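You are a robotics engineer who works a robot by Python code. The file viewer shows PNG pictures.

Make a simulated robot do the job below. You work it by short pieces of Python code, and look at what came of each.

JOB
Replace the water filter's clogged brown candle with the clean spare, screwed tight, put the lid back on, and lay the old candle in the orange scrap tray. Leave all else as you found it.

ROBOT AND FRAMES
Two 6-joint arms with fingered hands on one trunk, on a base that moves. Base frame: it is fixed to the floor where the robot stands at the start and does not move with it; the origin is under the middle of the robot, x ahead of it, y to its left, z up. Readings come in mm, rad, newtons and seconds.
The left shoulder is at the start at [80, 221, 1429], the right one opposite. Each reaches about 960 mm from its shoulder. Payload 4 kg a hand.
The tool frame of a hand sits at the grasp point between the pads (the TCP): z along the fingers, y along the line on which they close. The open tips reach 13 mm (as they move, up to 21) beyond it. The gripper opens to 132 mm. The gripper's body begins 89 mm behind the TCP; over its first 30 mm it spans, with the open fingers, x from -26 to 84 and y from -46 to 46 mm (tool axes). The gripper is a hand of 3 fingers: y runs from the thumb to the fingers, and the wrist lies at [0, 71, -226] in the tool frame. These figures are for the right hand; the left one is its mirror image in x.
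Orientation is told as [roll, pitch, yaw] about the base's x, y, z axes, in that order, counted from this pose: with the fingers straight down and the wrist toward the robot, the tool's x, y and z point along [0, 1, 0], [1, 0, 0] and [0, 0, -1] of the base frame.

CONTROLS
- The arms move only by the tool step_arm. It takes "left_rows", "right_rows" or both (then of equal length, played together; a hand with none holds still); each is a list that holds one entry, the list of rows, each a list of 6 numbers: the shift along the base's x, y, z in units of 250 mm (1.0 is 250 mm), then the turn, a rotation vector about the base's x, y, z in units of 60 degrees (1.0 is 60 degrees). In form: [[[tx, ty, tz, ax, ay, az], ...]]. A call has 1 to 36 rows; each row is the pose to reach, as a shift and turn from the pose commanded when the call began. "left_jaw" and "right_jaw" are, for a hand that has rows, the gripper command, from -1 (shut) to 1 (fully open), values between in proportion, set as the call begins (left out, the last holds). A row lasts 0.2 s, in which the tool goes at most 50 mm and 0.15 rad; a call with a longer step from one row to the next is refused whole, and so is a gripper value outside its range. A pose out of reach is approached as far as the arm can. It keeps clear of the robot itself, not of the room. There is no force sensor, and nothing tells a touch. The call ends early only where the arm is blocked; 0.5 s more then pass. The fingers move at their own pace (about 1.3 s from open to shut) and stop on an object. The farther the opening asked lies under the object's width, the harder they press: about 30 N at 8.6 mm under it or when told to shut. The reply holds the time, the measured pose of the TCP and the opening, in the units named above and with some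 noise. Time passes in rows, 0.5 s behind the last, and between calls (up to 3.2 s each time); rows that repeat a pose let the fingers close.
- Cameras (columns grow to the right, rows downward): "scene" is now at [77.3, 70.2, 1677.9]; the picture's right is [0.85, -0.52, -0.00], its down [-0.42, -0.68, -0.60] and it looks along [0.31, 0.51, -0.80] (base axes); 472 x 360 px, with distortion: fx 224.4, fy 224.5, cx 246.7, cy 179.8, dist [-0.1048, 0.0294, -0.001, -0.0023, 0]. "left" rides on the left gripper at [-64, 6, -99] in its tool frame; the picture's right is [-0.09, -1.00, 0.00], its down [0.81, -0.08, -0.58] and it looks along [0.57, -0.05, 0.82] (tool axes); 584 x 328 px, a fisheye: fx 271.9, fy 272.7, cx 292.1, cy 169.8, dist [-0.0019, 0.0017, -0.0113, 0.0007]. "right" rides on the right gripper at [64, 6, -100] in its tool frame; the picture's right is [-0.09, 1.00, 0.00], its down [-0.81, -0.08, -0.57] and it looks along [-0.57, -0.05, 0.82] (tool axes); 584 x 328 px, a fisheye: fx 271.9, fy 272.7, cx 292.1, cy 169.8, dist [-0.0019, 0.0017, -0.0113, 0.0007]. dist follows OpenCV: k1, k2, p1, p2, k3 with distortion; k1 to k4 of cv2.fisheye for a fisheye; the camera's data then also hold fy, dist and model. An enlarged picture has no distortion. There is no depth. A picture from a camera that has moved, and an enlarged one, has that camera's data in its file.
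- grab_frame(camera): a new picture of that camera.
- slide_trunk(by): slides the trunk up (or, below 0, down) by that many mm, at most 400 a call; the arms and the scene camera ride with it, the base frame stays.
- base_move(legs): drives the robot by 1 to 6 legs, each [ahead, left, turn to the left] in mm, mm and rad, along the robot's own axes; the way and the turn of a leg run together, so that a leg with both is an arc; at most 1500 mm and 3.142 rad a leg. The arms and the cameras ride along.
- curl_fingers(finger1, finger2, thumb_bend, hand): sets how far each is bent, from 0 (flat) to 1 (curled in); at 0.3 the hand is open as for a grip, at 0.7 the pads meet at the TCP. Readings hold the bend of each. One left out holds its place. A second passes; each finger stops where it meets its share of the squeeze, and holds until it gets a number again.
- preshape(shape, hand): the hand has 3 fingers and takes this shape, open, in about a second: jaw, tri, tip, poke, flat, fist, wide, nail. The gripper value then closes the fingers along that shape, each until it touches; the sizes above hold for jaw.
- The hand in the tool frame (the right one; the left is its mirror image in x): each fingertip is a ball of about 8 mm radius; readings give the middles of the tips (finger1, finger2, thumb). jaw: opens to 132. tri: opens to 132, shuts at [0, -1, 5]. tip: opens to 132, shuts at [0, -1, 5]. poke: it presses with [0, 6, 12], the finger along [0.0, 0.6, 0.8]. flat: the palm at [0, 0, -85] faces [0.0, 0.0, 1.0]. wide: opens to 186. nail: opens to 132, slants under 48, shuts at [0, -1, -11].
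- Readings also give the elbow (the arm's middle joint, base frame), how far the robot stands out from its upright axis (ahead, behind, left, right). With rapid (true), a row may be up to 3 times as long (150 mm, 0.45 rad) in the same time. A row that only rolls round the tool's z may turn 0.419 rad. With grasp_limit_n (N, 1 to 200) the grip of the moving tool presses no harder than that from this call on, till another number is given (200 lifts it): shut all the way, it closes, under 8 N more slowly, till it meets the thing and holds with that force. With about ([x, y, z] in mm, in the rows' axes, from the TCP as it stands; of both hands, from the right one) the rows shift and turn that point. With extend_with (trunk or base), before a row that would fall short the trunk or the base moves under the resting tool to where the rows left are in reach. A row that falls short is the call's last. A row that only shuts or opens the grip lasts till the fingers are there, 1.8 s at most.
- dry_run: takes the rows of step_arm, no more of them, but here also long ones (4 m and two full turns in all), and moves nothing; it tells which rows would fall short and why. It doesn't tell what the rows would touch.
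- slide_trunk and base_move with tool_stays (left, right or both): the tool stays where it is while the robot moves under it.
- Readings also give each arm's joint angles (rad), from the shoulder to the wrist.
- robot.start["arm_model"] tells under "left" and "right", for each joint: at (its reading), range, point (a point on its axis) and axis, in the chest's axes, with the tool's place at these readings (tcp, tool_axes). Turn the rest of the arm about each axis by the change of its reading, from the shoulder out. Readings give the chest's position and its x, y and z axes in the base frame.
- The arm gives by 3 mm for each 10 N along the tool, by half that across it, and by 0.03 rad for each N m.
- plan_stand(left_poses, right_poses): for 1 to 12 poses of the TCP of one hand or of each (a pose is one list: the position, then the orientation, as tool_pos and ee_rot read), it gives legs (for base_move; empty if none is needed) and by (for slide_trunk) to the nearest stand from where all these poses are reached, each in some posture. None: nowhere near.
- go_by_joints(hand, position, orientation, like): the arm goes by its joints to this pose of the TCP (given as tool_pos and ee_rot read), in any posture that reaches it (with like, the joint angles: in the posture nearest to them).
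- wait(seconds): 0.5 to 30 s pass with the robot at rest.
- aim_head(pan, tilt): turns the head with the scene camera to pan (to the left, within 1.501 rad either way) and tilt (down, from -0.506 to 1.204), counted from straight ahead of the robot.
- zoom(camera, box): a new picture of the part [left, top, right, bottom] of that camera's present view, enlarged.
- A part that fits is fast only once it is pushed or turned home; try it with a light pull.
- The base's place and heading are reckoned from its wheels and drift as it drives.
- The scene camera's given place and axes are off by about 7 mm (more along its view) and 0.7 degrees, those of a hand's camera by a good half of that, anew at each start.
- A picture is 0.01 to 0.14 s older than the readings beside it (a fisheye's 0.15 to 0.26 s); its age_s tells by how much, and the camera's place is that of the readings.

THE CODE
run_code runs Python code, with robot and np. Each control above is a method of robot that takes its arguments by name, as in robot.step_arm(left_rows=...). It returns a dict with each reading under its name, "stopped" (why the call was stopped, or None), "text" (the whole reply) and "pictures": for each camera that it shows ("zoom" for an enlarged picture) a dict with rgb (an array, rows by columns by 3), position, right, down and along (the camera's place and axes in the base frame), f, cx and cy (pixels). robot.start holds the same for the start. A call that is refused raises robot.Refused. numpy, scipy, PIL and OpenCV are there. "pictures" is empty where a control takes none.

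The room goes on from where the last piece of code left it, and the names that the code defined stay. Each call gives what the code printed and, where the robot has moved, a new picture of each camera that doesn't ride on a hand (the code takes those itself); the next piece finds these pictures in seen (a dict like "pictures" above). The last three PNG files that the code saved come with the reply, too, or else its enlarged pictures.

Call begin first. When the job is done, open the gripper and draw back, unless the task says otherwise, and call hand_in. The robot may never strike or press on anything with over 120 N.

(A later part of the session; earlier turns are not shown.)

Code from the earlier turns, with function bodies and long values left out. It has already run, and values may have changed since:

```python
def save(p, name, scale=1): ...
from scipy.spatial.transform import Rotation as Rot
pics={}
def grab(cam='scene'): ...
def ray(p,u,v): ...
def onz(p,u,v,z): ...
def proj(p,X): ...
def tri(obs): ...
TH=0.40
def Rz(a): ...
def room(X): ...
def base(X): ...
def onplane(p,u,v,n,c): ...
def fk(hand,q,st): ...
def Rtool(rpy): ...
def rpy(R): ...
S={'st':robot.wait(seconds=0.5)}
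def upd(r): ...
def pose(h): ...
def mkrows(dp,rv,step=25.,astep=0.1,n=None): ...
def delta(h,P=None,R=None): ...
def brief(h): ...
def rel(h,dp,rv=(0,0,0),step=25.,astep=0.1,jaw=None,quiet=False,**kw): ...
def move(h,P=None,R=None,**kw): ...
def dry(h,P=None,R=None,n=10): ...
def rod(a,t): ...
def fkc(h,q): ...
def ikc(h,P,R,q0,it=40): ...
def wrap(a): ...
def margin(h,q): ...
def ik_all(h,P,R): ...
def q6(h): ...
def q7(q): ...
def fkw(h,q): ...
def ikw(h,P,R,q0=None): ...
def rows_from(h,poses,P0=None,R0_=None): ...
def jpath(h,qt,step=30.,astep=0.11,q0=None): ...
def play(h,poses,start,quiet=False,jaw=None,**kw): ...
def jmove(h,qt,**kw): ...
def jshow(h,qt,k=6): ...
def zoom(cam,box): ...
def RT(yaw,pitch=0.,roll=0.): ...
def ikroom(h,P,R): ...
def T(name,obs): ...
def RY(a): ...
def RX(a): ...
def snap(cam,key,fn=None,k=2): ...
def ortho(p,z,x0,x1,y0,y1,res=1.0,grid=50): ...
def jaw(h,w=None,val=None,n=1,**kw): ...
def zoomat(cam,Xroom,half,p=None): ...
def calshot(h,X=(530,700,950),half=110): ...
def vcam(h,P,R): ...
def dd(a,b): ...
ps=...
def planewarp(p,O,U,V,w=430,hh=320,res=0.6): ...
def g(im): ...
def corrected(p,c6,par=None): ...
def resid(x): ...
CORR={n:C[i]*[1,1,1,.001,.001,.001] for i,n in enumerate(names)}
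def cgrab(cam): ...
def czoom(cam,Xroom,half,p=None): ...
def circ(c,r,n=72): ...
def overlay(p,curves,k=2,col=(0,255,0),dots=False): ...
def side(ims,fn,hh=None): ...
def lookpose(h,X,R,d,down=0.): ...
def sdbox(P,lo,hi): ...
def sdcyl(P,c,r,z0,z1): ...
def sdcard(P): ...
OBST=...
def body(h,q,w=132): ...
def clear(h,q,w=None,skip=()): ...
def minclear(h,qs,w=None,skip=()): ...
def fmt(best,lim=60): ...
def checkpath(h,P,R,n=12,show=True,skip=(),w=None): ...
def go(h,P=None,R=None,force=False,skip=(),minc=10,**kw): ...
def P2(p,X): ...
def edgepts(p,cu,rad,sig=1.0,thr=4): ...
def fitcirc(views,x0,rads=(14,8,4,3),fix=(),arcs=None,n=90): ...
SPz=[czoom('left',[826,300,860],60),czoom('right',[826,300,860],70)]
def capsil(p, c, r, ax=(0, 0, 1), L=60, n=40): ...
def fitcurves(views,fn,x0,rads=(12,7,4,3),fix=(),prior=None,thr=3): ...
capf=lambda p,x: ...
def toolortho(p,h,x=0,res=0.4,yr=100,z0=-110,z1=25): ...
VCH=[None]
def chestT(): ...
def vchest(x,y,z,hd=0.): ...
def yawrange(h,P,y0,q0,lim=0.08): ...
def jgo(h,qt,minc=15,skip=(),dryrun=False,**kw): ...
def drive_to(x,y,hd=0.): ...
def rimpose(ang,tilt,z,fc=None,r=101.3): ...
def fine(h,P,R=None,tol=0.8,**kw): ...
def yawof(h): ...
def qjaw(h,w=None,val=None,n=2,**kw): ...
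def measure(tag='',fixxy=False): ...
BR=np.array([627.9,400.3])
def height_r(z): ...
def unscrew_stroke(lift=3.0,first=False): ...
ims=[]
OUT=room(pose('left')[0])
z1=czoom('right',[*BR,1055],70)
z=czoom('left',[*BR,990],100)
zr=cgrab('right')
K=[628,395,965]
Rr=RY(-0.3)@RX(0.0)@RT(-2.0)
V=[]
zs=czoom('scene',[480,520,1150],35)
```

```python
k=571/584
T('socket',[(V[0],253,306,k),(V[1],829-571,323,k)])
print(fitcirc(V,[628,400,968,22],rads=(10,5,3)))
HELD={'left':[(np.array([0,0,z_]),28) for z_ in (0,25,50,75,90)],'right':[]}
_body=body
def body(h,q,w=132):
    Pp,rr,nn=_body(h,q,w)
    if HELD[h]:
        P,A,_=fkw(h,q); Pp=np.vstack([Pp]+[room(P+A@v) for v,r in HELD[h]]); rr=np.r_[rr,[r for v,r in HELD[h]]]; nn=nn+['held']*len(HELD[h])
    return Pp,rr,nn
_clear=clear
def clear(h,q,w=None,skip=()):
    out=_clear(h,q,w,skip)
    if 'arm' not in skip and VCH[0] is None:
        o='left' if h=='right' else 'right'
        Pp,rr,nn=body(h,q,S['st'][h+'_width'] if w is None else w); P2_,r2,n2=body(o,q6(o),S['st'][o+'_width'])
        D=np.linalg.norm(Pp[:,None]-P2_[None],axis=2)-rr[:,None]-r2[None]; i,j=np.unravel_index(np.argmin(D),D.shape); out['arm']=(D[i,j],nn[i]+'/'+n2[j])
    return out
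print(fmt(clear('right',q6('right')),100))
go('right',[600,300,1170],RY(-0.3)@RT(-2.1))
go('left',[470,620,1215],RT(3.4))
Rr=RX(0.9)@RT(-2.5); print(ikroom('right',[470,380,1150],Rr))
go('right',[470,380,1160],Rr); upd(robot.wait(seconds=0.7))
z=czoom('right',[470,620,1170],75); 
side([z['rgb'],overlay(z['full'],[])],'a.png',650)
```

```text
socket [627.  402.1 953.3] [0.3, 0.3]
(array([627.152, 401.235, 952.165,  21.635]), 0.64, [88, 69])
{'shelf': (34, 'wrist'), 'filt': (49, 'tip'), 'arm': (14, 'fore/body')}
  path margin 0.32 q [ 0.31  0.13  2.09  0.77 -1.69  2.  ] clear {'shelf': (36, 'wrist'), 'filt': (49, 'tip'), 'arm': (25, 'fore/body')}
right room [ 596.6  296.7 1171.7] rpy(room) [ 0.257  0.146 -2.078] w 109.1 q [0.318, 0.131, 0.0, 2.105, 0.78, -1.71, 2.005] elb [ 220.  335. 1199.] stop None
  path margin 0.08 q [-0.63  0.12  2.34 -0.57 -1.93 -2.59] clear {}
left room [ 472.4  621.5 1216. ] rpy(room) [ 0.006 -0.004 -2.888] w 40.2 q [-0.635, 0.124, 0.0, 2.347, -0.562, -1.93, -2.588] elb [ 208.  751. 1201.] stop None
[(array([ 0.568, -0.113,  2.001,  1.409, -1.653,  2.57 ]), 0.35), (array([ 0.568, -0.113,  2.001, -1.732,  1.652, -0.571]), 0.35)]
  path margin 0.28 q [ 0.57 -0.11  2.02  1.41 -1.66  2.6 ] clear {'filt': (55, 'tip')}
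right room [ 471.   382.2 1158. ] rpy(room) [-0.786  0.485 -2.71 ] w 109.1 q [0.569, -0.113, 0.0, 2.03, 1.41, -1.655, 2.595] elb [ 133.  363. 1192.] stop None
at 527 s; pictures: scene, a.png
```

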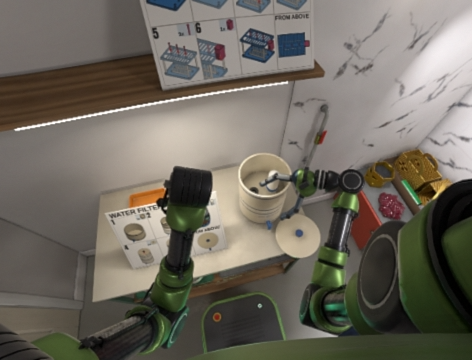

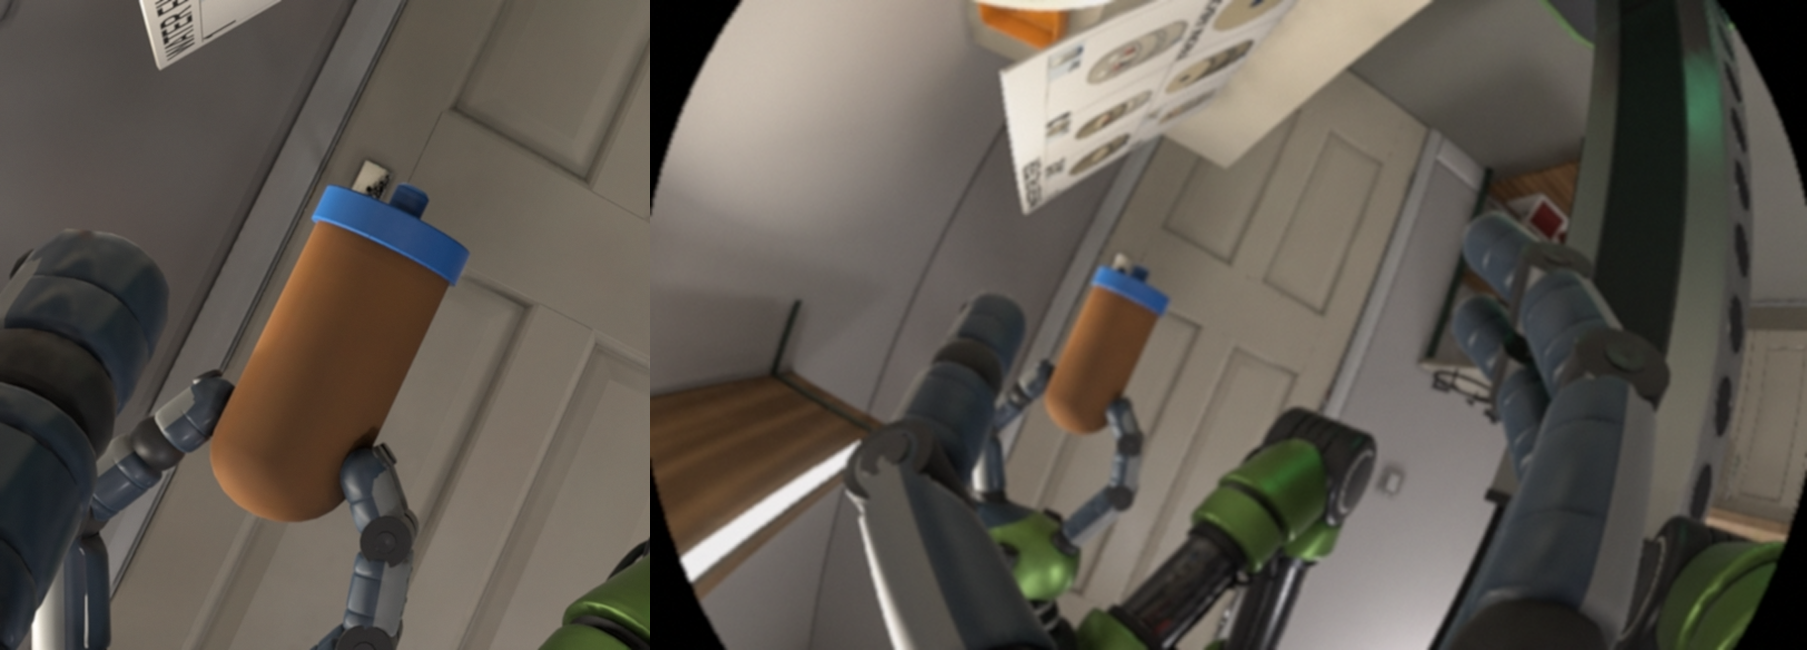

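```python
def axv(x): 
    a=np.array([x[3],x[4],1.]); return a/np.linalg.norm(a)
def ring(c,a,r,p=None,part='all',n=30):
    a=np.array(a,float); o=room(p['position']); v=o-c; v-=a*(v@a); v/=np.linalg.norm(v); w=np.cross(a,v)
    t=np.linspace(-1.3,1.3,n) if part=='near' else (np.linspace(np.pi-1.3,np.pi+1.3,n) if part=='far' else np.linspace(0,2*np.pi,2*n))
    return c+r*(np.cos(t)[:,None]*v+np.sin(t)[:,None]*w)
zl=czoom('left',room(pose('left')[0])+[0,0,-25],140); zr=z
P,A=pose('left'); c0=room(P)
f=fitcurves([zr,zl],lambda p,x:capsil(p,x[:3],23.85,axv(x),L=70),[c0[0],c0[1],c0[2]+1,0,0],rads=(14,7,4,3)); print(f,c0,room(A[:,2]))
x=f[0]; a=axv(x); c=x[:3]
print(fitcurves([zr],lambda p,y:[ring(c-a*y[0],a,y[1],p,'near')],[84,27.5],rads=(8,4)))
print(fitcurves([zr],lambda p,y:[ring(c-a*y[0],a,y[1],p,'near')],[96,27.5],rads=(8,4)))
side([overlay(zr,capsil(zr,c,23.85,a,L=70)+[ring(c-a*84,a,27.5,zr,'near'),ring(c-a*96,a,27.5,zr,'near'),ring(c-a*110,a,6,zr,'near',8)],k=1.6),overlay(zl,capsil(zl,c,23.85,a,L=70),k=1.6)],'a.png')
```

```text
(array([ 472.497,  618.017, 1214.212,    0.007,   -0.031]), 0.66, [78, 80]) [ 472.671  622.362 1215.1  ] [-0.002 -0.007 -1.   ]
(array([81.623, 26.04 ]), 0.58, [30])
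(array([84.651, 58.577]), 0.61, [4])
at 527 s; pictures: a.png
```

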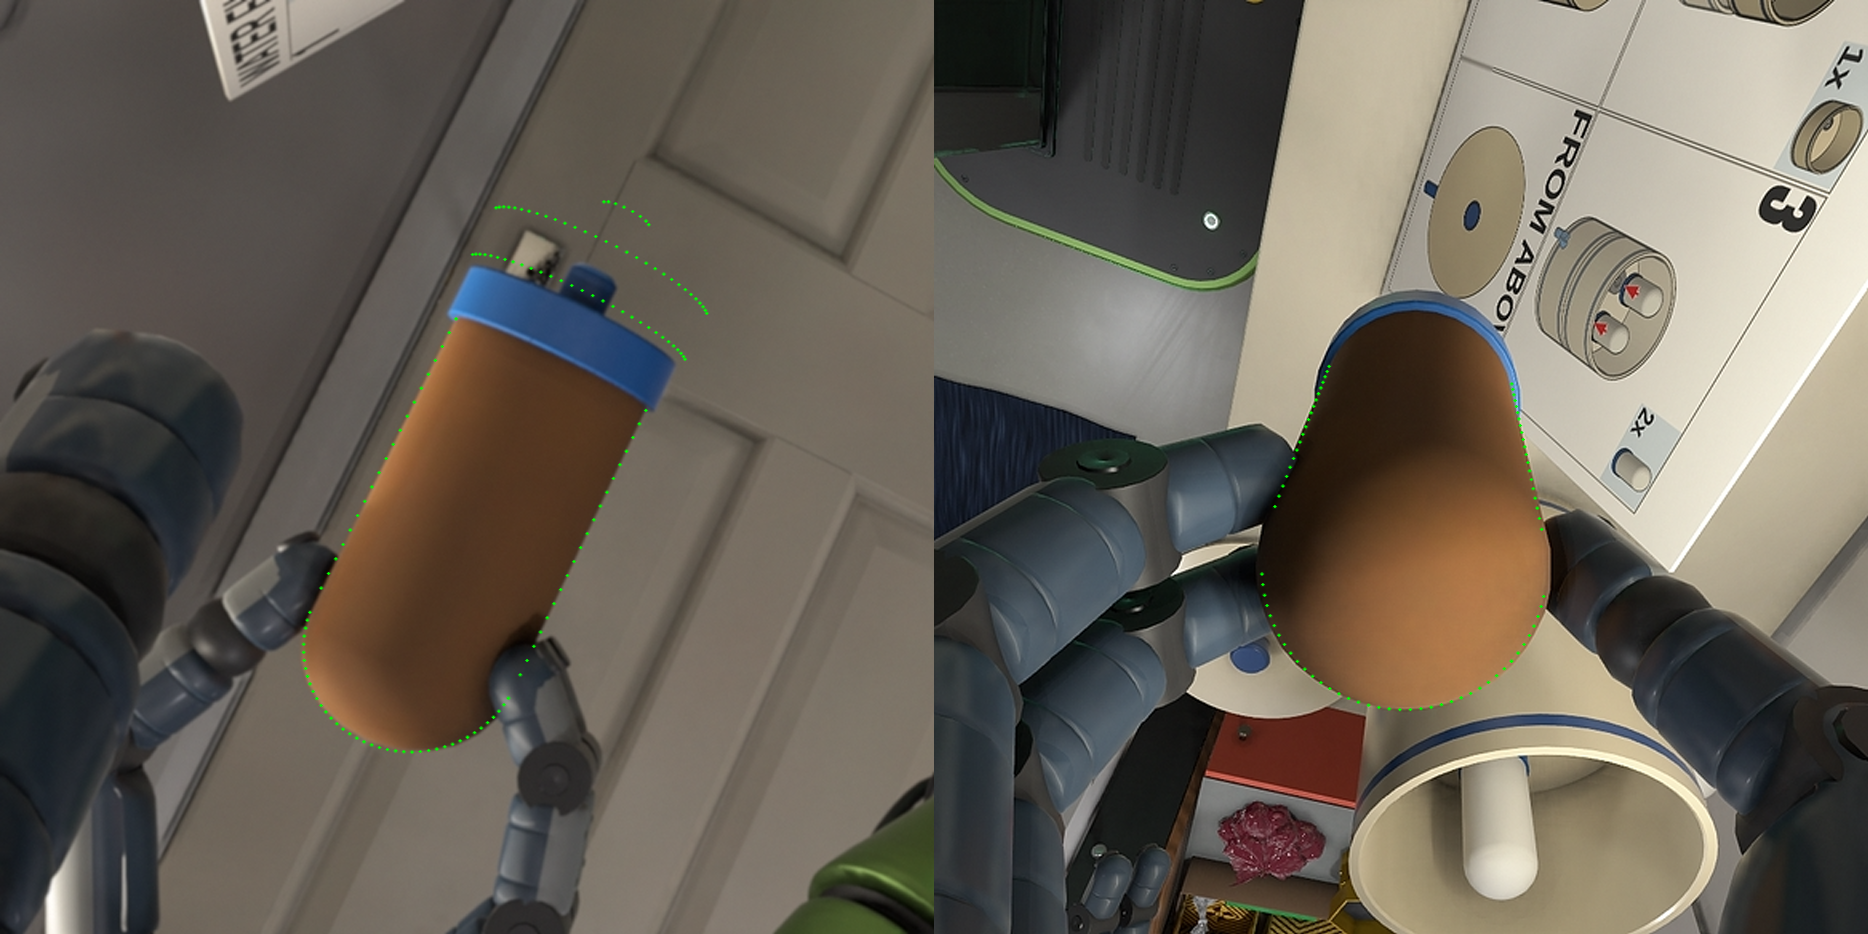

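```python
print(fitcirc(V,[628,400,967,20.5],rads=(10,5,3),fix=(2,)))
s=corrected(pics['c1'],CORR['scene']); l2c=corrected(pics['l2'],CORR['left']); plc=corrected(pics['c1l'],CORR['left'])
T('valve',[(s,820,434,2.5),(plc,1030,493,2),(l2c,808,522,2)])
T('pipe top',[(s,834,360,2.5),(plc,1102,570,2)])
HELD['left']=[(np.array([0,0,z_]),26) for z_ in (0,25,50,70)]+[(np.array([0,0,90.]),7)]
SPC=np.array([831.7,297.2,902.6]); OBST['spare']=lambda P:sdcyl(P,SPC,26,797,927)
hl=HELD['left']; HELD['left']=[]
for (x,y,z) in [(70,0,1330),(90,0,1330),(90,-40,1350),(90,60,1350),(90,0,1400)]:
    vchest(x,y,z)
    for yaw in (-1.7,-1.9,-2.1):
        s_=ikroom('left',SPC-[0,0,1],RT(yaw)); print((x,y,z),yaw,s_[0] if s_ else None, fmt(clear('left',s_[0][0],62,('spare',))) if s_ else '')
HELD['left']=hl
def RH(h,beta,alpha):
    # hand pointing along azimuth beta, alpha below level, camera on top
    z=np.array([np.cos(beta)*np.cos(alpha),np.sin(beta)*np.cos(alpha),-np.sin(alpha)]); up=np.array([0,0,1.])-z*z[2]; up/=np.linalg.norm(up)
    x=up if h=='right' else -up
    return Rz(TH)@np.array([x,np.cross(z,x),z]).T
for (x,y,z) in [(60,582,1400),(60,582,1300),(60,450,1350)]:
    vchest(x,y,z)
    for be in (0.65,0.8):
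      for al in (0.2,0.4):
        s_=ikroom('right',[*SPC[:2],862],RH('right',be,al)); print((x,y,z),be,al,s_[0] if s_ else None, fmt(clear('right',s_[0][0],70,('spare',))) if s_ else '')
    s_=ikroom('left',[465,492,832],RH('left',0,0.12)); print('park',s_[0] if s_ else None, fmt(clear('left',s_[0][0],60)) if s_ else '')
VCH[0]=None
```

```text
(array([630.173, 399.308, 967.   ,  20.46 ]), 1.46, [88, 53])
valve [868.3 -29.8 941.1] [1.1, 7.3, 8.2]
pipe top [ 900.2  -10.5 1124.5] [1.0, 1.0]
(70, 0, 1330) -1.7 (array([ 0.012,  0.991,  0.596, -0.691, -1.495, -1.692]), 0.51) {'wall': (5, 'wrist'), 'filt': (12, 'fore')}
(70, 0, 1330) -1.9 (array([ 0.017,  0.91 ,  0.754, -0.656, -1.427, -1.901]), 0.58) {'wall': (10, 'body'), 'filt': (-2, 'fore')}
(70, 0, 1330) -2.1 (array([ 0.026,  0.851,  0.868, -0.593, -1.35 , -2.105]), 0.66) {'wall': (8, 'kn'), 'filt': (-11, 'fore')}
(90, 0, 1330) -1.7 (array([ 0.012,  0.879,  0.813, -0.688, -1.577, -1.76 ]), 0.43) {'wall': (5, 'wrist'), 'filt': (-7, 'fore')}
(90, 0, 1330) -1.9 (array([ 0.018,  0.82 ,  0.926, -0.65 , -1.492, -1.951]), 0.52) {'wall': (10, 'body'), 'filt': (-15, 'fore')}
(90, 0, 1330) -2.1 (array([ 0.027,  0.771,  1.016, -0.585, -1.406, -2.144]), 0.6) {'wall': (8, 'kn'), 'filt': (-21, 'fore')}
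(90, -40, 1350) -1.7 (array([ 0.073,  0.89 ,  0.735, -0.683, -1.486, -1.763]), 0.52) {'wall': (5, 'wrist'), 'filt': (11, 'fore')}
(90, -40, 1350) -1.9 (array([ 0.08 ,  0.825,  0.858, -0.64 , -1.405, -1.963]), 0.6) {'wall': (10, 'body'), 'filt': (2, 'fore')}
(90, -40, 1350) -2.1 (array([ 0.09 ,  0.774,  0.953, -0.569, -1.322, -2.164]), 0.69) {'wall': (8, 'kn'), 'filt': (-3, 'fore')}
(90, 60, 1350) -1.7 (array([-0.079,  0.891,  0.733, -0.695, -1.582, -1.646]), 0.43) {'wall': (5, 'wrist'), 'filt': (-1, 'fore')}
(90, 60, 1350) -1.9 (array([-0.076,  0.824,  0.86 , -0.672, -1.5  , -1.84 ]), 0.51) {'wall': (10, 'body'), 'filt': (-13, 'fore')}
(90, 60, 1350) -2.1 (array([-0.068,  0.77 ,  0.961, -0.621, -1.413, -2.034]), 0.59) {'wall': (8, 'kn'), 'filt': (-23, 'fore')}
(90, 0, 1400) -1.7 (array([ 0.012,  0.925,  0.52 , -0.703, -1.386, -1.6  ]), 0.48) {'wall': (5, 'wrist'), 'filt': (20, 'cam')}
(90, 0, 1400) -1.9 (array([ 0.017,  0.833,  0.697, -0.672, -1.322, -1.817]), 0.66) {'wall': (10, 'body'), 'filt': (17, 'cam')}
(90, 0, 1400) -2.1 (array([ 0.027,  0.769,  0.818, -0.614, -1.24 , -2.027]), 0.77) {'wall': (8, 'kn'), 'filt': (12, 'fore')}
(60, 582, 1400) 0.65 0.2 None 
(60, 582, 1400) 0.65 0.4 None 
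(60, 582, 1400) 0.8 0.2 None 
(60, 582, 1400) 0.8 0.4 None 
park (array([-1.159, -0.208,  1.383,  1.039,  0.535,  0.727]), 0.71) {'table': (0, 'held'), 'card': (19, 'kn'), 'filt': (31, 'held')}
(60, 582, 1300) 0.65 0.2 None 
(60, 582, 1300) 0.65 0.4 (array([ 0.403,  0.837,  0.46 ,  1.215, -1.692, -0.061]), 0.31) {'wall': (14, 'tip'), 'table': (44, 'tip'), 'filt': (15, 'kn'), 'pipe': (54, 'wrist')}
(60, 582, 1300) 0.8 0.2 None 
(60, 582, 1300) 0.8 0.4 None 
park (array([-1.158, -0.303,  1.772, -1.567, -0.453, -3.02 ]), -0.02) {'table': (0, 'held'), 'card': (19, 'kn'), 'filt': (31, 'held')}
(60, 450, 1350) 0.65 0.2 None 
(60, 450, 1350) 0.65 0.4 (array([ 0.194,  0.691,  0.58 ,  1.275, -1.494, -0.022]), 0.51) {'wall': (14, 'tip'), 'table': (44, 'tip'), 'filt': (15, 'kn'), 'pipe': (54, 'wrist')}
(60, 450, 1350) 0.8 0.2 None 
(60, 450, 1350) 0.8 0.4 None 
park (array([-0.796, -0.539,  1.767,  0.364,  0.266,  1.309]), 0.61) {'table': (0, 'held'), 'card': (19, 'kn'), 'filt': (31, 'held')}
at 527 s; pictures: none, as the robot has not moved
```

```python
SOCK_B=np.array([628.5,400.3])
jaw('right',70); jgo('right',[0.25,-0.1,2.25,0.6,-1.65,2.3])
drive_to(0,582); drive_to(0,440); brief('left'); brief('right')
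def trunk_check(dz):
    C_,c_=chestT(); out=[]
    for t in (0.5,1):
        VCH[0]=(C_,c_+[0,0,dz*t]); out.append((fmt(clear('left',q6('left')),80),fmt(clear('right',q6('right')),80)))
    VCH[0]=None; print(out)
trunk_check(-150)
C_,c_=chestT(); VCH[0]=(C_,c_+[0,0,-150])
for be in (0,-0.1,0.1): print(ikroom('left',[465,492,835],RH('left',be,0.12)))
VCH[0]=None
```

```text
right w 68.3 bend [0.49, 0.49, 0.49] tips [[12.2, 42.6, 4.7], [-11.5, 42.4, 5.0], [-0.3, -42.9, 3.5]] None
  jgo clear {'filt': (28, 'tip')} margin 0.32
right room [ 502.9  331.2 1119.7] rpy(room) [ 0.049  0.051 -2.371] w 69.3 q [0.25, -0.103, 0.0, 2.25, 0.602, -1.644, 2.299] elb [ 136.  363. 1187.] stop None
stopped None base [ -4. 581.   0.] -0.008 chest [   4.  578. 1565.]
stopped None base [  2. 444.   0.] -0.011 chest [   4.  437. 1564.]
left room [ 414.   476.5 1214.5] rpy(room) [ 0.004 -0.006 -2.89 ] w 40.2 q [-0.635, 0.124, 0.0, 2.346, -0.562, -1.93, -2.588] elb [ 152.  608. 1195.] stop None
right room [ 445.4  185.3 1118.1] rpy(room) [ 0.05   0.054 -2.375] w 69.4 q [0.25, -0.105, 0.0, 2.25, 0.602, -1.642, 2.297] elb [  78.  217. 1188.] stop None
[({}, {'filt': (70, 'kn')}), ({}, {'filt': (70, 'kn')})]
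[(array([-0.524, -0.376,  1.47 ,  2.724, -0.417, -1.119]), 0.14), (array([-0.525, -0.376,  1.47 , -0.417,  0.417,  2.022]), 0.78)]
[(array([-0.397, -0.382,  1.473,  2.304, -0.54 , -0.766]), 0.56), (array([-0.397, -0.382,  1.473, -0.837,  0.54 ,  2.375]), 0.63)]
[(array([-0.642, -0.358,  1.458, -3.002, -0.382, -1.614]), -0.14), (array([-0.642, -0.358,  1.458,  0.14 ,  0.382,  1.527]), 0.79)]
at 535 s; pictures: scene
```

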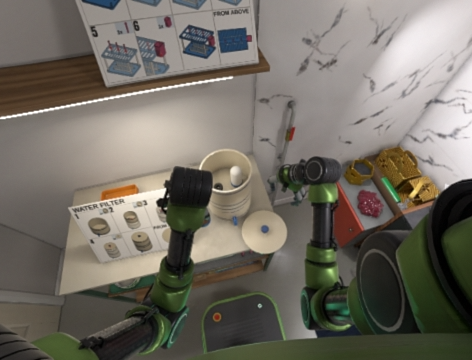

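```python
OBST['lid']=lambda P:np.minimum(sdcyl(P,[434,236],105,797,815),sdcyl(P,[434,236],18,797,841))
upd(robot.slide_trunk(by=-90)); print(room(S['st']['chest position']))
for z in (835,880,930): print(z,ikroom('left',[430,492,z],RH('left',0,0.12)))
qa=np.array([-0.3,-0.1,2.2,-0.2,-1.65,-2.5]); jgo('left',qa,dryrun=True); jshow('left',qa,3)
```

```text
[   3.249  439.097 1473.6  ]
835 [(array([-0.642, -0.327,  1.216,  3.056, -0.592, -1.424]), -0.19), (array([-0.642, -0.328,  1.216, -0.085,  0.592,  1.717]), 0.82)]
880 [(array([-0.641, -0.415,  1.444,  3.03 , -0.453, -1.395]), -0.17), (array([-0.642, -0.415,  1.444, -0.111,  0.453,  1.746]), 0.74)]
930 [(array([-0.64 , -0.49 ,  1.659,  2.981, -0.314, -1.342]), -0.12), (array([-0.641, -0.49 ,  1.659, -0.16 ,  0.314,  1.798]), 0.66)]
  jgo clear {'card': (73, 'kn')} margin 0.36
tcp [ 410.  477. 1126.] wrist [ 341.  460. 1352.] elbow [ 149.  607. 1107.]
tcp [ 419.  511. 1064.] wrist [ 370.  507. 1296.] elbow [ 119.  638. 1100.]
tcp [ 408.  541. 1004.] wrist [ 380.  561. 1238.] elbow [  81.  658. 1097.]
at 537 s; pictures: scene
```

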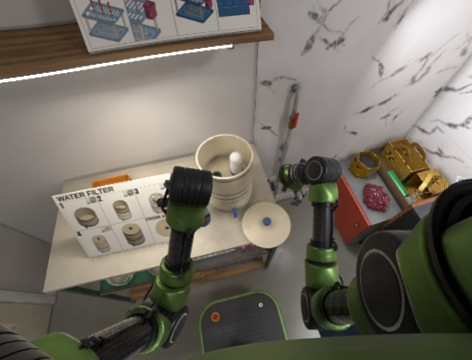

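```python
qa=np.array([-0.55,-0.35,2.35,-0.1,-1.85,-2.5]); qb=qa.copy(); qb[5]=1.7
jgo('left',qa); jgo('left',qb,astep=0.1); print(S['st']['left_fingertips'])
qc=ikroom('left',[400,492,900],RH('left',0,0.12)); print(qc); qc=[q for q,m in qc if q[4]>0][0]
jshow('left',qc); jgo('left',qc,dryrun=True)
ps,s_=jpath('left',qc); print(len(ps)); print(robot.dry_run(left_rows=[rows_from('left',[(x[0],x[1]) for x in ps],s_[0],s_[1])])['text'])
```

```text
jgo clear {} margin 0.16
left room [235.8 527.9 981.7] rpy(room) [ 0.019 -0.524 -3.038] w 40.2 q [-0.541, -0.347, 0.0, 2.337, -0.098, -1.84, -2.508] elb [   4.  709. 1109.] stop None
  jgo clear {'card': (47, 'held')} margin 0.16
left room [ 354.6  617.4 1010.8] rpy(room) [-0.224 -0.764  1.325] w 40.2 q [-0.572, -0.346, 0.0, 2.351, -0.112, -1.859, 1.717] elb [   8.  711. 1107.] stop None
[[-11.7, 26.2, 3.6], [11.4, 28.0, 4.1], [-0.1, -28.1, 3.7]]
[(array([-0.785, -0.498,  1.56 , -2.91 , -0.425, -1.693]), -0.05), (array([-0.786, -0.498,  1.56 ,  0.232,  0.425,  1.448]), 0.65)]
tcp [ 351.  616. 1011.] wrist [ 277.  529. 1218.] elbow [   5.  709. 1108.]
tcp [398. 554. 959.] wrist [ 275.  519. 1158.] elbow [  -2.  719. 1111.]
tcp [422. 500. 923.] wrist [ 262.  516. 1097.] elbow [  -7.  729. 1115.]
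tcp [428. 467. 903.] wrist [ 240.  522. 1036.] elbow [ -13.  740. 1118.]
tcp [420. 464. 896.] wrist [211. 537. 979.] elbow [ -17.  751. 1122.]
tcp [400. 492. 900.] wrist [176. 563. 927.] elbow [ -20.  763. 1126.]
  jgo clear {'table': (45, 'held'), 'card': (13, 'held'), 'filt': (41, 'held')} margin 0.65
Traceback (most recent call last):
  File "code64", line 5, in <module>
    jshow('left',qc); jgo('left',qc,dryrun=True)
                      ~~~^^^^^^^^^^^^^^^^^^^^^^^
  File "code46", line 5, in jgo
    if min(v[0] for v in b.values())<minc: raise Exception('too close')
                                           ^^^^^^^^^^^^^^^^^^^^^^^^^^^^
Exception: too close
at 549 s; pictures: scene
```

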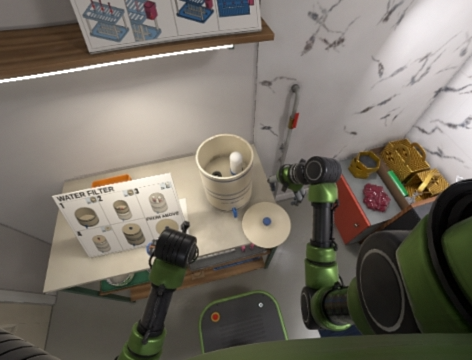

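```python
q1=q6('left').copy(); q1[0]=-0.85; q1[1]=-0.42
jgo('left',q1)
qc=ikroom('left',[390,490,915],RH('left',0,0.12)); qc=[q for q,m in qc if q[4]>0][0]; print(qc)
jshow('left',qc); jgo('left',qc,dryrun=True)
ps,s_=jpath('left',qc); print(len(ps)); print(robot.dry_run(left_rows=[rows_from('left',[(x[0],x[1]) for x in ps],s_[0],s_[1])])['text'])
```

```text
jgo clear {} margin 0.15
left room [308.9 571.5 992.8] rpy(room) [-0.117 -0.787  0.972] w 40.2 q [-0.85, -0.421, 0.0, 2.351, -0.112, -1.861, 1.719] elb [   5.  751. 1117.] stop None
[-0.851 -0.532  1.63   0.412  0.411  1.285]
tcp [305. 571. 993.] wrist [ 221.  495. 1201.] elbow [   4.  749. 1116.]
tcp [339. 501. 942.] wrist [ 222.  494. 1147.] elbow [  -1.  755. 1119.]
tcp [360. 447. 912.] wrist [ 217.  500. 1093.] elbow [  -6.  761. 1122.]
tcp [375. 423. 902.] wrist [ 206.  514. 1040.] elbow [ -11.  767. 1125.]
tcp [387. 437. 905.] wrist [189. 534. 989.] elbow [ -16.  773. 1128.]
tcp [390. 490. 915.] wrist [166. 561. 942.] elbow [ -21.  779. 1132.]
  jgo clear {'table': (40, 'held'), 'card': (57, 'held'), 'filt': (57, 'held'), 'lid': (63, 'held')} margin 0.62
18
every row is in reach
left fingertips at the last pose, as now bent (base frame): [[166.0, 633.0, 926.0], [163.0, 632.0, 902.0], [186.0, 582.0, 914.0]]
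at 550 s; pictures: scene
```

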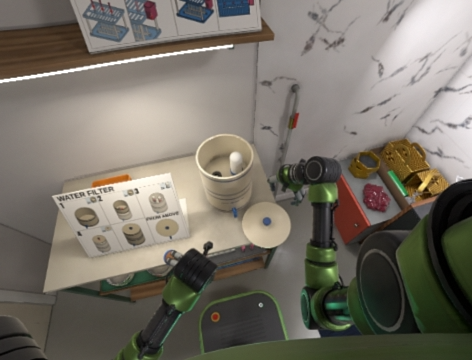

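```python
OBST['tap']=lambda P:sdbox(P,[476,348,812],[530,376,885])
jgo('left',qc,step=20,astep=0.08); print(S['st']['left_fingertips'],S['st']['left_width'])
Rr=RX(0.6)@RT(-2.7); print(ikroom('right',[400,270,940],Rr))
go('right',[390,270,950],Rr)
upd(robot.wait(seconds=0.7))
P,A=pose('left'); c0=room(P); zr=czoom('right',c0+room(A[:,2])*35,80); zs=czoom('scene',c0+room(A[:,2])*35,30)
side([zr['rgb'],zs['rgb']],'a.png',700)
```

```text
jgo clear {'table': (40, 'held'), 'card': (57, 'held'), 'filt': (57, 'held'), 'lid': (63, 'held'), 'tap': (24, 'held')} margin 0.62
left room [394.7 491.5 913.8] rpy(room) [-1.453  0.     1.571] w 40.2 q [-0.852, -0.527, 0.0, 1.62, 0.403, 0.417, 1.288] elb [ -17.  779. 1130.] stop None
[[-11.7, 26.2, 3.6], [11.4, 28.0, 4.1], [-0.1, -28.1, 3.7]] 40.2
[(array([ 0.353, -0.276,  1.976,  1.011, -1.326,  2.483]), 0.52), (array([ 0.353, -0.276,  1.975, -2.131,  1.326, -0.658]), 0.59)]
  path margin 0.34 q [ 0.37 -0.3   2.02  1.01 -1.35  2.5 ] clear {}
right room [391.4 269.  950.4] rpy(room) [-0.555  0.243 -2.768] w 69.4 q [0.384, -0.302, 0.0, 2.026, 1.019, -1.367, 2.485] elb [  11.  245. 1103.] stop None
at 558 s; pictures: scene, a.png
```

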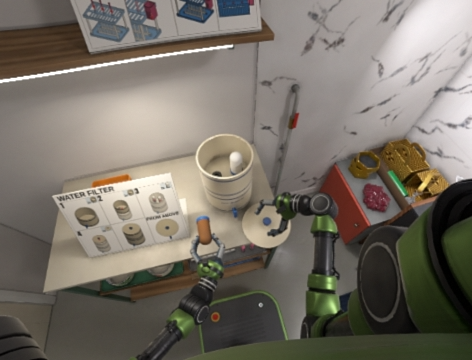

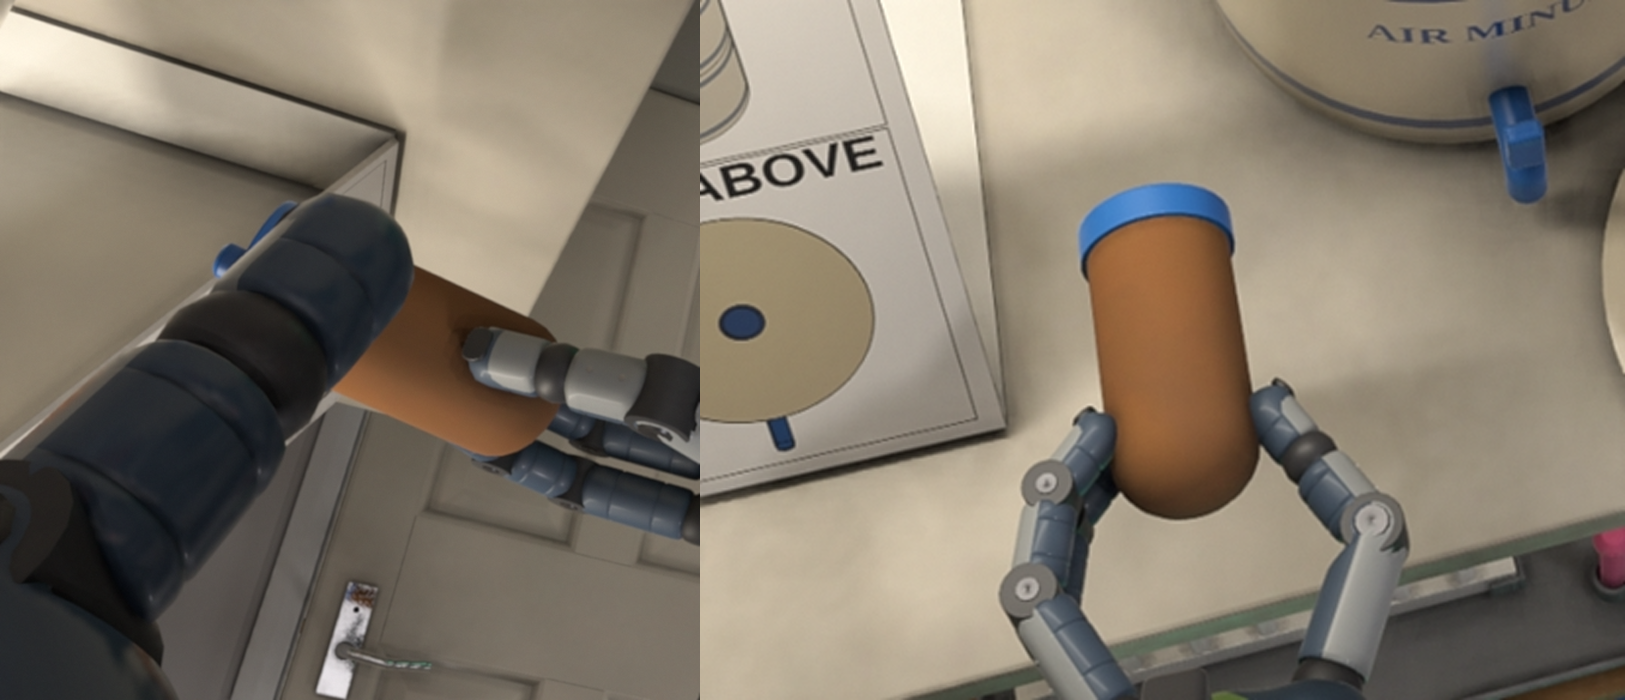

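```python
def fitcandle(views,c0,a0,rads=(14,7,4,3),collar=True,fix=(),L=66):
    a0=np.array(a0,float); a0/=np.linalg.norm(a0); u=np.cross(a0,[0.3,0.5,0.8]); u/=np.linalg.norm(u); v=np.cross(a0,u)
    def ax(x): 
        a=a0+u*x[3]+v*x[4]; return a/np.linalg.norm(a)
    def fn(p,x):
        a=ax(x); cu=capsil(p,x[:3],23.85,a,L=L)
        return cu
    f=fitcurves(views,fn,[*c0,0,0],rads=rads,fix=fix); x=f[0]
    return x[:3],ax(x),f[1],f[2]
def candlecurves(p,c,a): return capsil(p,c,23.85,a,L=70)+[ring(c-a*70,a,26,p,'near'),ring(c-a*82,a,26,p,'near'),ring(c-a*95,a,6,p,'near',8)]
jaw('right',132)
RP=RH('left',0,0.12)
go('left',[458,488,856],RP,step=12)
go('right',[420,280,950],RX(0.55)@RT(-2.75)); upd(robot.wait(seconds=0.7))
P,A=pose('left'); c0=room(P); a0=-room(A[:,2])
Vw=[czoom('right',c0-a0*35,75),czoom('scene',c0-a0*35,28),czoom('left',c0-a0*25,140)]
c,a,e,n=fitcandle(Vw,c0,a0); print(c,a,e,n,'tcp',c0,a0)
side([overlay(z,candlecurves(z,c,a),k=1.2) for z in Vw],'a.png')
```

```text
right w 130.9 bend [0.3, 0.3, 0.3] tips [[11.2, 74.1, 5.0], [-12.2, 73.9, 5.2], [-0.5, -75.2, 4.6]] None
  path margin 0.64 q [-0.57 -0.31  1.28 -0.23  0.52  1.85] clear {'table': (24, 'held'), 'card': (37, 'kn'), 'filt': (32, 'held'), 'tap': (58, 'kn')}
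left room [454.7 487.9 857.2] rpy(room) [-1.455  0.     1.569] w 40.2 q [-0.6, -0.323, 0.0, 1.297, -0.183, 0.515, 1.796] elb [  17.  708. 1107.] stop None
  path margin 0.39 q [ 0.26 -0.25  2.    0.9  -1.26  2.61] clear {'filt': (35, 'tip')}
right room [418.9 280.3 949.6] rpy(room) [-0.515  0.2   -2.8  ] w 131.4 q [0.272, -0.253, 0.0, 2.014, 0.904, -1.276, 2.606] elb [  24.  237. 1101.] stop None
[454.633 487.78  858.156] [-0.988  0.01   0.155] 0.59 [74, 80, 80] tcp [454.748 488.038 857.3  ] [-0.993 -0.     0.118]
at 563 s; pictures: scene, a.png
```

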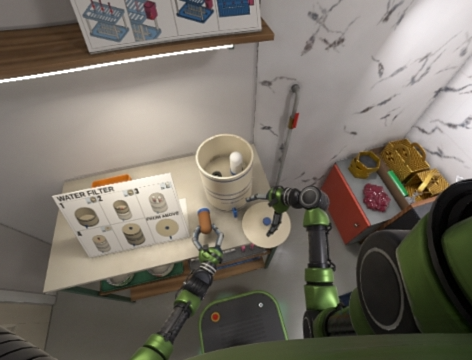

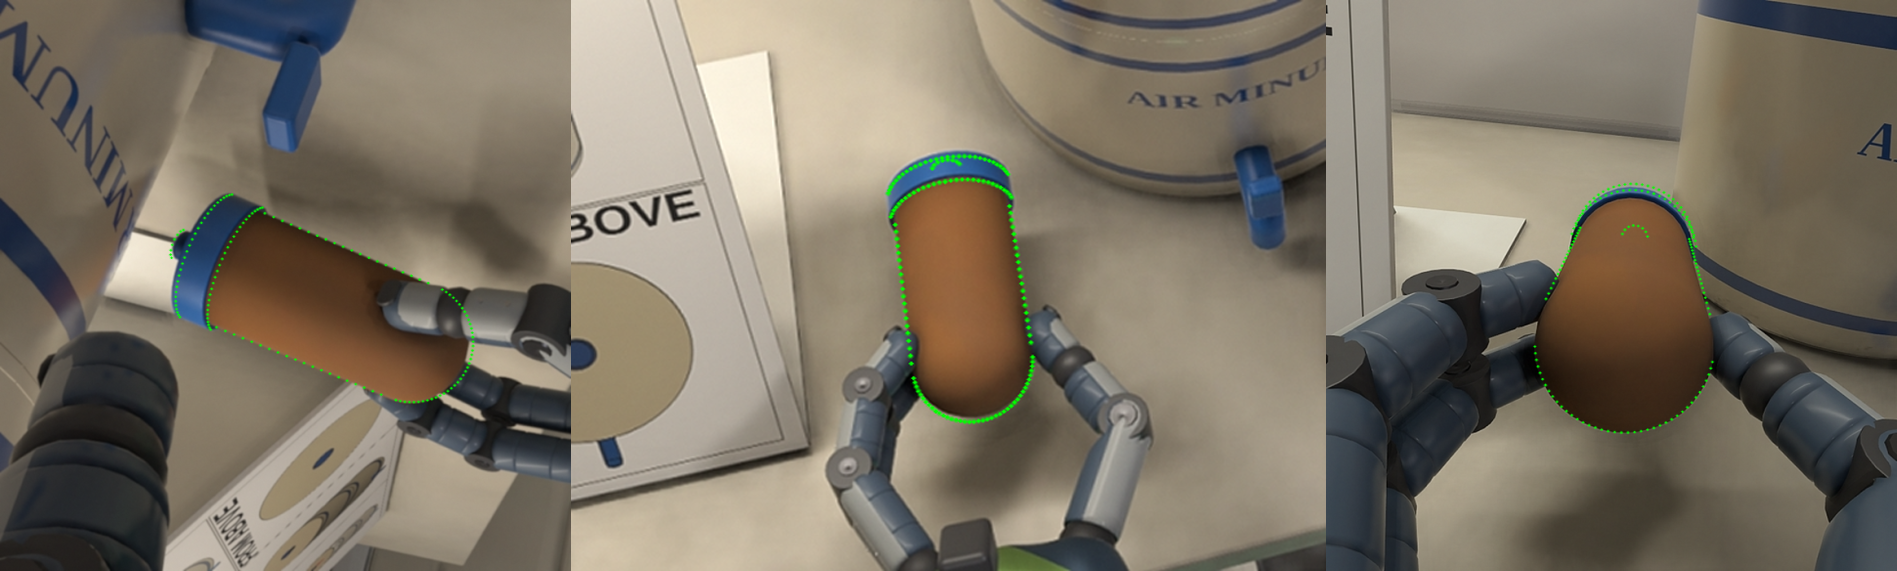

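```python
rel('left',[0,0,-18],step=4)
rel('left',[0,0,-13],step=2); upd(robot.wait(seconds=0.5)); brief('left'); print(S['st']['left_fingertips'])
P,A=pose('left'); c0=room(P); a0=-room(A[:,2])
Vw=[czoom('right',c0-a0*35,75),czoom('scene',c0-a0*35,28),czoom('left',c0-a0*25,140)]
c,a,e,n=fitcandle(Vw,c0,[-1,0,0.03]); print(c,a,e,n,'tcp',c0,a0)
side([overlay(z,candlecurves(z,c,a),k=1.2) for z in Vw],'a.png')
```

```text
left room [458.5 486.8 839.8] rpy(room) [-1.455  0.001  1.569] w 40.2 q [-0.588, -0.281, 0.0, 1.197, -0.188, 0.574, 1.794] elb [  29.  701. 1104.] stop None
left room [457.1 488.5 826.4] rpy(room) [-1.462  0.     1.568] w 40.1 q [-0.59, -0.25, 0.0, 1.115, -0.171, 0.63, 1.77] elb [  39.  693. 1101.] stop None
left room [457.3 488.5 826.4] rpy(room) [-1.463 -0.001  1.572] w 40.1 q [-0.59, -0.25, 0.0, 1.115, -0.171, 0.628, 1.77] elb [  40.  688. 1100.] stop None
[[-11.5, 26.0, 3.3], [11.3, 26.6, 4.8], [-0.1, -28.1, 3.7]]
[456.215 487.991 827.678] [-1.     0.001 -0.004] 0.69 [74, 80, 79] tcp [457.32  488.471 826.4  ] [-0.994 -0.001  0.108]
at 567 s; pictures: scene, a.png
```

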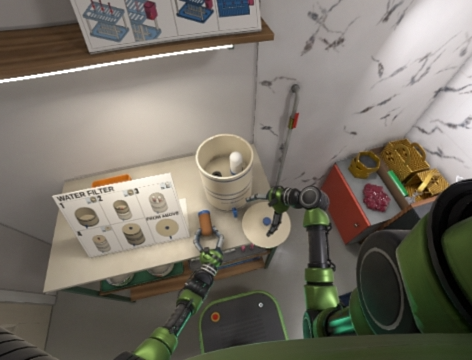

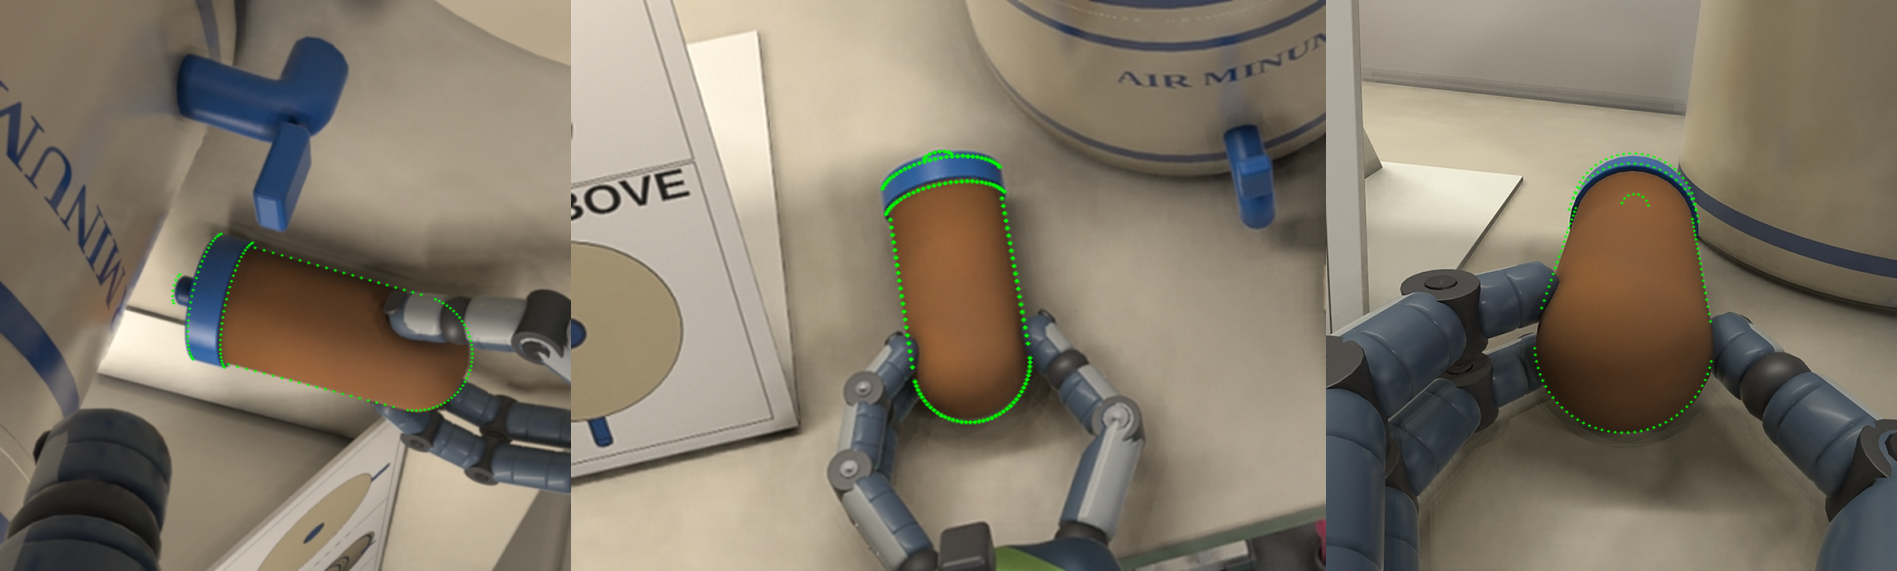

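```python
rel('left',[0,0,-1.5])
jaw('left',46,n=4); jaw('left',53,n=5); jaw('left',68,n=4)
ims=[]
for i in range(3):
    upd(robot.wait(seconds=2.0))
    Vw=[czoom('right',c0-a0*35,75),czoom('left',c0-a0*25,140)]
    c,a,e,n=fitcandle(Vw,c,a); print(c.round(1),a,e)
side([overlay(z,candlecurves(z,c,a),k=1.2) for z in Vw],'a.png')
```

```text
left room [456.3 487.8 825.5] rpy(room) [-1.461 -0.001  1.569] w 40.2 q [-0.59, -0.246, 0.0, 1.107, -0.169, 0.635, 1.768] elb [  42.  692. 1102.] stop None
left w 45.1 bend [0.57, 0.57, 0.56] tips [[-12.2, 29.1, 3.8], [12.0, 30.0, 5.0], [0.7, -31.4, 4.8]] None
left w 52.6 bend [0.54, 0.54, 0.54] tips [[-11.4, 35.0, 5.2], [12.5, 34.0, 4.6], [0.1, -34.9, 4.6]] None
left w 67.2 bend [0.5, 0.5, 0.49] tips [[-11.8, 40.8, 4.5], [11.8, 41.4, 4.6], [-0.6, -43.2, 3.6]] None
[456.7 490.9 825. ] [-1.     0.002 -0.023] 0.59
[456.6 490.9 825. ] [-1.     0.002 -0.024] 0.67
[456.6 490.9 825. ] [-1.     0.002 -0.024] 0.68
at 577 s; pictures: scene, a.png
```

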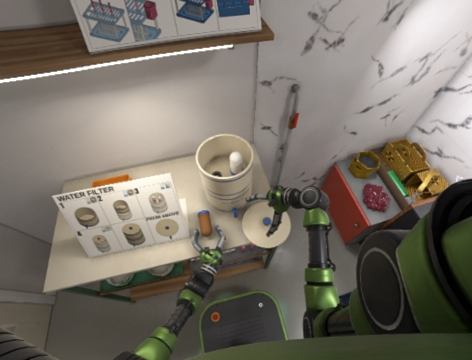

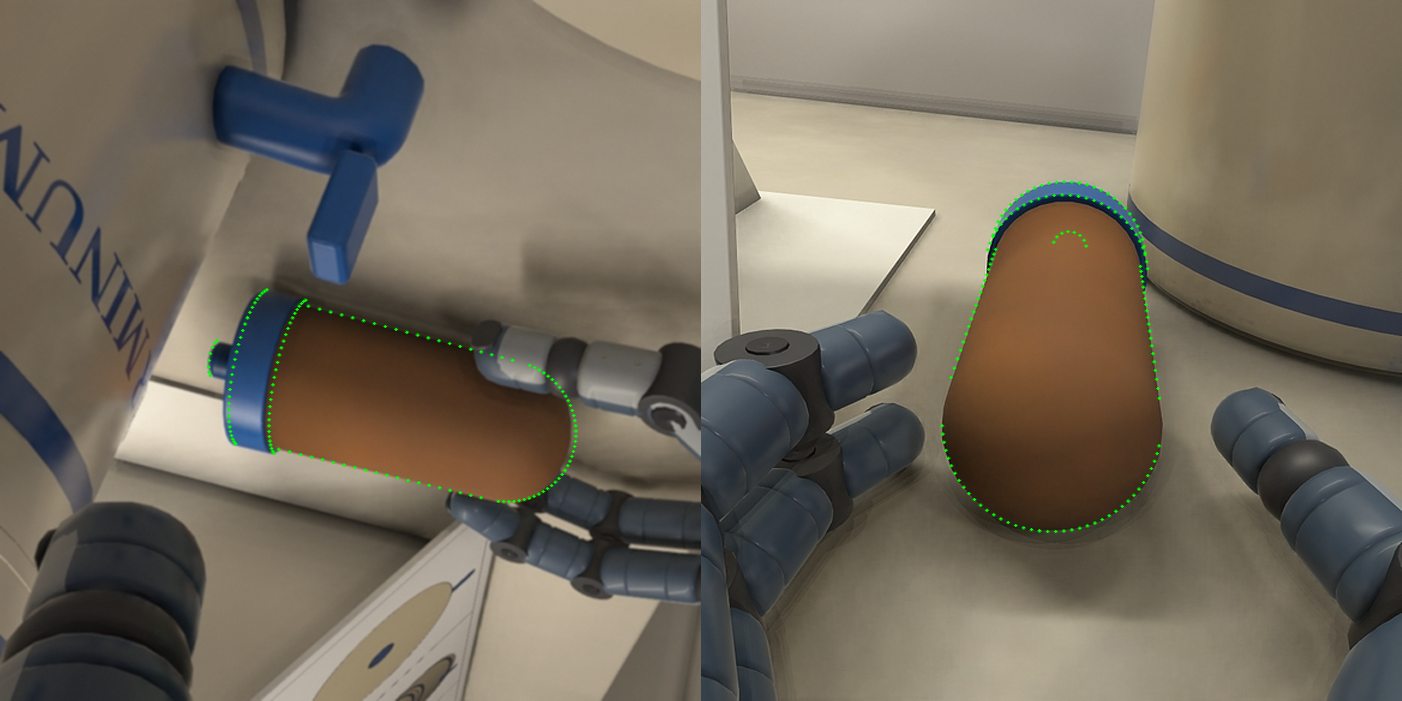

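```python
OLD=c.copy(); HELD['left']=[]
OBST['old']=lambda P:sdbox(P,[431,463,797],[553,519,854])
rel('left',[0,0,0],jaw=76/66-1,quiet=True)
rel('left',base([-50,2,10]),step=8)
go('left',[390,490,925],RH('left',0,0.12),step=20,minc=5)
qb=np.array([-0.85,-0.42,2.35,-0.11,-1.86,1.72]); jgo('left',qb)
qa=np.array([-0.4,-0.3,2.35,-0.1,-1.85,1.72]); jgo('left',qa)
qa[5]=-2.5; jgo('left',qa)
```

```text
left room [409.  491.3 835.9] rpy(room) [-1.456 -0.001  1.571] w 75.2 q [-0.771, -0.361, 0.0, 1.232, 0.14, 0.616, 1.536] elb [  16.  731. 1109.] stop None
  path margin 0.61 q [-0.84 -0.54  1.67  0.41  0.38  1.28] clear {'table': (24, 'kn'), 'card': (47, 'tip'), 'old': (16, 'tip')}
left room [387.5 489.4 923.1] rpy(room) [-1.444 -0.004  1.571] w 75.2 q [-0.888, -0.55, 0.0, 1.672, 0.529, 0.396, 1.176] elb [ -14.  788. 1134.] stop None
  jgo clear {'old': (60, 'tip'), 'arm': (74, 'kn/tip')} margin 0.15
left room [309.2 569.9 992.8] rpy(room) [-0.13  -0.779  0.984] w 75.3 q [-0.852, -0.417, 0.0, 2.347, -0.106, -1.855, 1.73] elb [   7.  752. 1116.] stop None
  jgo clear {} margin 0.16
left room [ 375.1  652.7 1021.6] rpy(room) [-0.294 -0.739  1.54 ] w 75.3 q [-0.41, -0.312, 0.0, 2.358, -0.106, -1.841, 1.73] elb [  11.  691. 1108.] stop None
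  jgo clear {} margin 0.16
left room [275.9 541.4 994.6] rpy(room) [ 0.058 -0.475 -2.911] w 75.3 q [-0.394, -0.298, 0.0, 2.349, -0.099, -1.841, -2.508] elb [  13.  691. 1107.] stop None
at 597 s; pictures: scene
```

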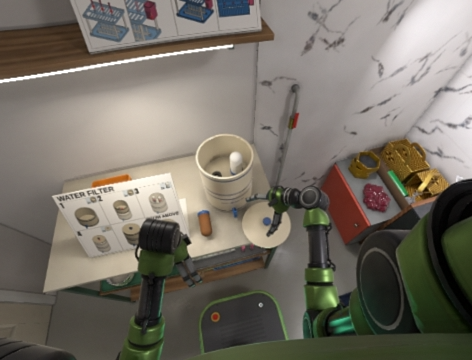

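```python
print('table rear edge',room(onz(SPz[0],520/1.6,230/1.6,801)),room(onz(SPz[0],487/1.6,10/1.6,801)))
def seqcheck(h,seq,q0,w,skip=(),n=6):
    q=np.array(q0,float); out=[]
    for i,(P,R) in enumerate(seq):
        if i==0:
            q,ok=ikw(h,base(P),R,q); print(0,ok,q.round(2),margin(h,q).min().round(2),fmt(clear(h,q,w,skip))); qf=q.copy(); continue
        P0,A0=seq[i-1]; rv=Rot.from_matrix(R@A0.T).as_rotvec(); qs=[]; mm=9
        for t in np.linspace(0,1,n+1)[1:]:
            q,ok=ikw(h,base(np.array(P0)+(np.array(P)-np.array(P0))*t),Rot.from_rotvec(rv*t).as_matrix()@A0,q); qs.append(q); mm=min(mm,margin(h,q).min() if ok else -9)
        print(i,q.round(2),round(float(mm),2),fmt(minclear(h,qs,w,skip)))
    return qf
be,al=0.8,0.35; RS=RH('right',be,al)
seq=[([600,90,1000],RH('right',0.3,al)),([740,130,990],RH('right',0.5,al)),([815,225,975],RS),([*SPC[:2],970],RS),([*SPC[:2],857],RS)]
for (x,y,z) in [(60,350,1340),(70,300,1340)]:
    vchest(x,y,z); print(x,y,z); seqcheck('right',seq,[0.2,0.3,1.2,1.2,-1.5,0.3],64,skip=('spare',))
VCH[0]=None
```

```text
table rear edge [893.979 306.565 801.   ] [892.925 369.603 801.   ]
60 350 1340
0 True [ 0.53 -0.09  2.11  1.32 -1.68  0.67] 0.33 {}
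1 [ 0.34  0.29  1.61  1.32 -1.66  0.55] 0.34 {'pipe': (47, 'kn')}
2 [ 0.18  0.61  1.05  1.31 -1.73  0.29] 0.28 {'wall': (30, 'tip'), 'filt': (39, 'kn'), 'pipe': (27, 'kn')}
3 [ 0.05  0.65  0.98  1.3  -1.6   0.29] 0.3 {'wall': (13, 'tip'), 'filt': (16, 'kn'), 'pipe': (19, 'wrist')}
4 [ 0.05  1.06 -0.19  1.35 -1.4  -0.44] -9.0 {'wall': (13, 'tip'), 'table': (47, 'tip'), 'filt': (1, 'kn'), 'pipe': (23, 'wrist')}
70 300 1340
0 True [ 0.41 -0.18  2.19  1.27 -1.57  0.69] 0.38 {}
1 [ 0.25  0.23  1.7   1.29 -1.58  0.6 ] 0.43 {'pipe': (47, 'kn')}
2 [ 0.09  0.56  1.15  1.31 -1.66  0.35] 0.35 {'wall': (30, 'tip'), 'filt': (39, 'kn'), 'pipe': (27, 'kn')}
3 [-0.03  0.61  1.05  1.3  -1.52  0.34] 0.37 {'wall': (13, 'tip'), 'filt': (16, 'kn'), 'pipe': (19, 'wrist')}
4 [-0.03  0.75  0.44  1.35 -1.41 -0.11] 0.41 {'wall': (13, 'tip'), 'table': (39, 'tip'), 'filt': (16, 'kn'), 'pipe': (23, 'wrist')}
at 597 s; pictures: none, as the robot has not moved
```

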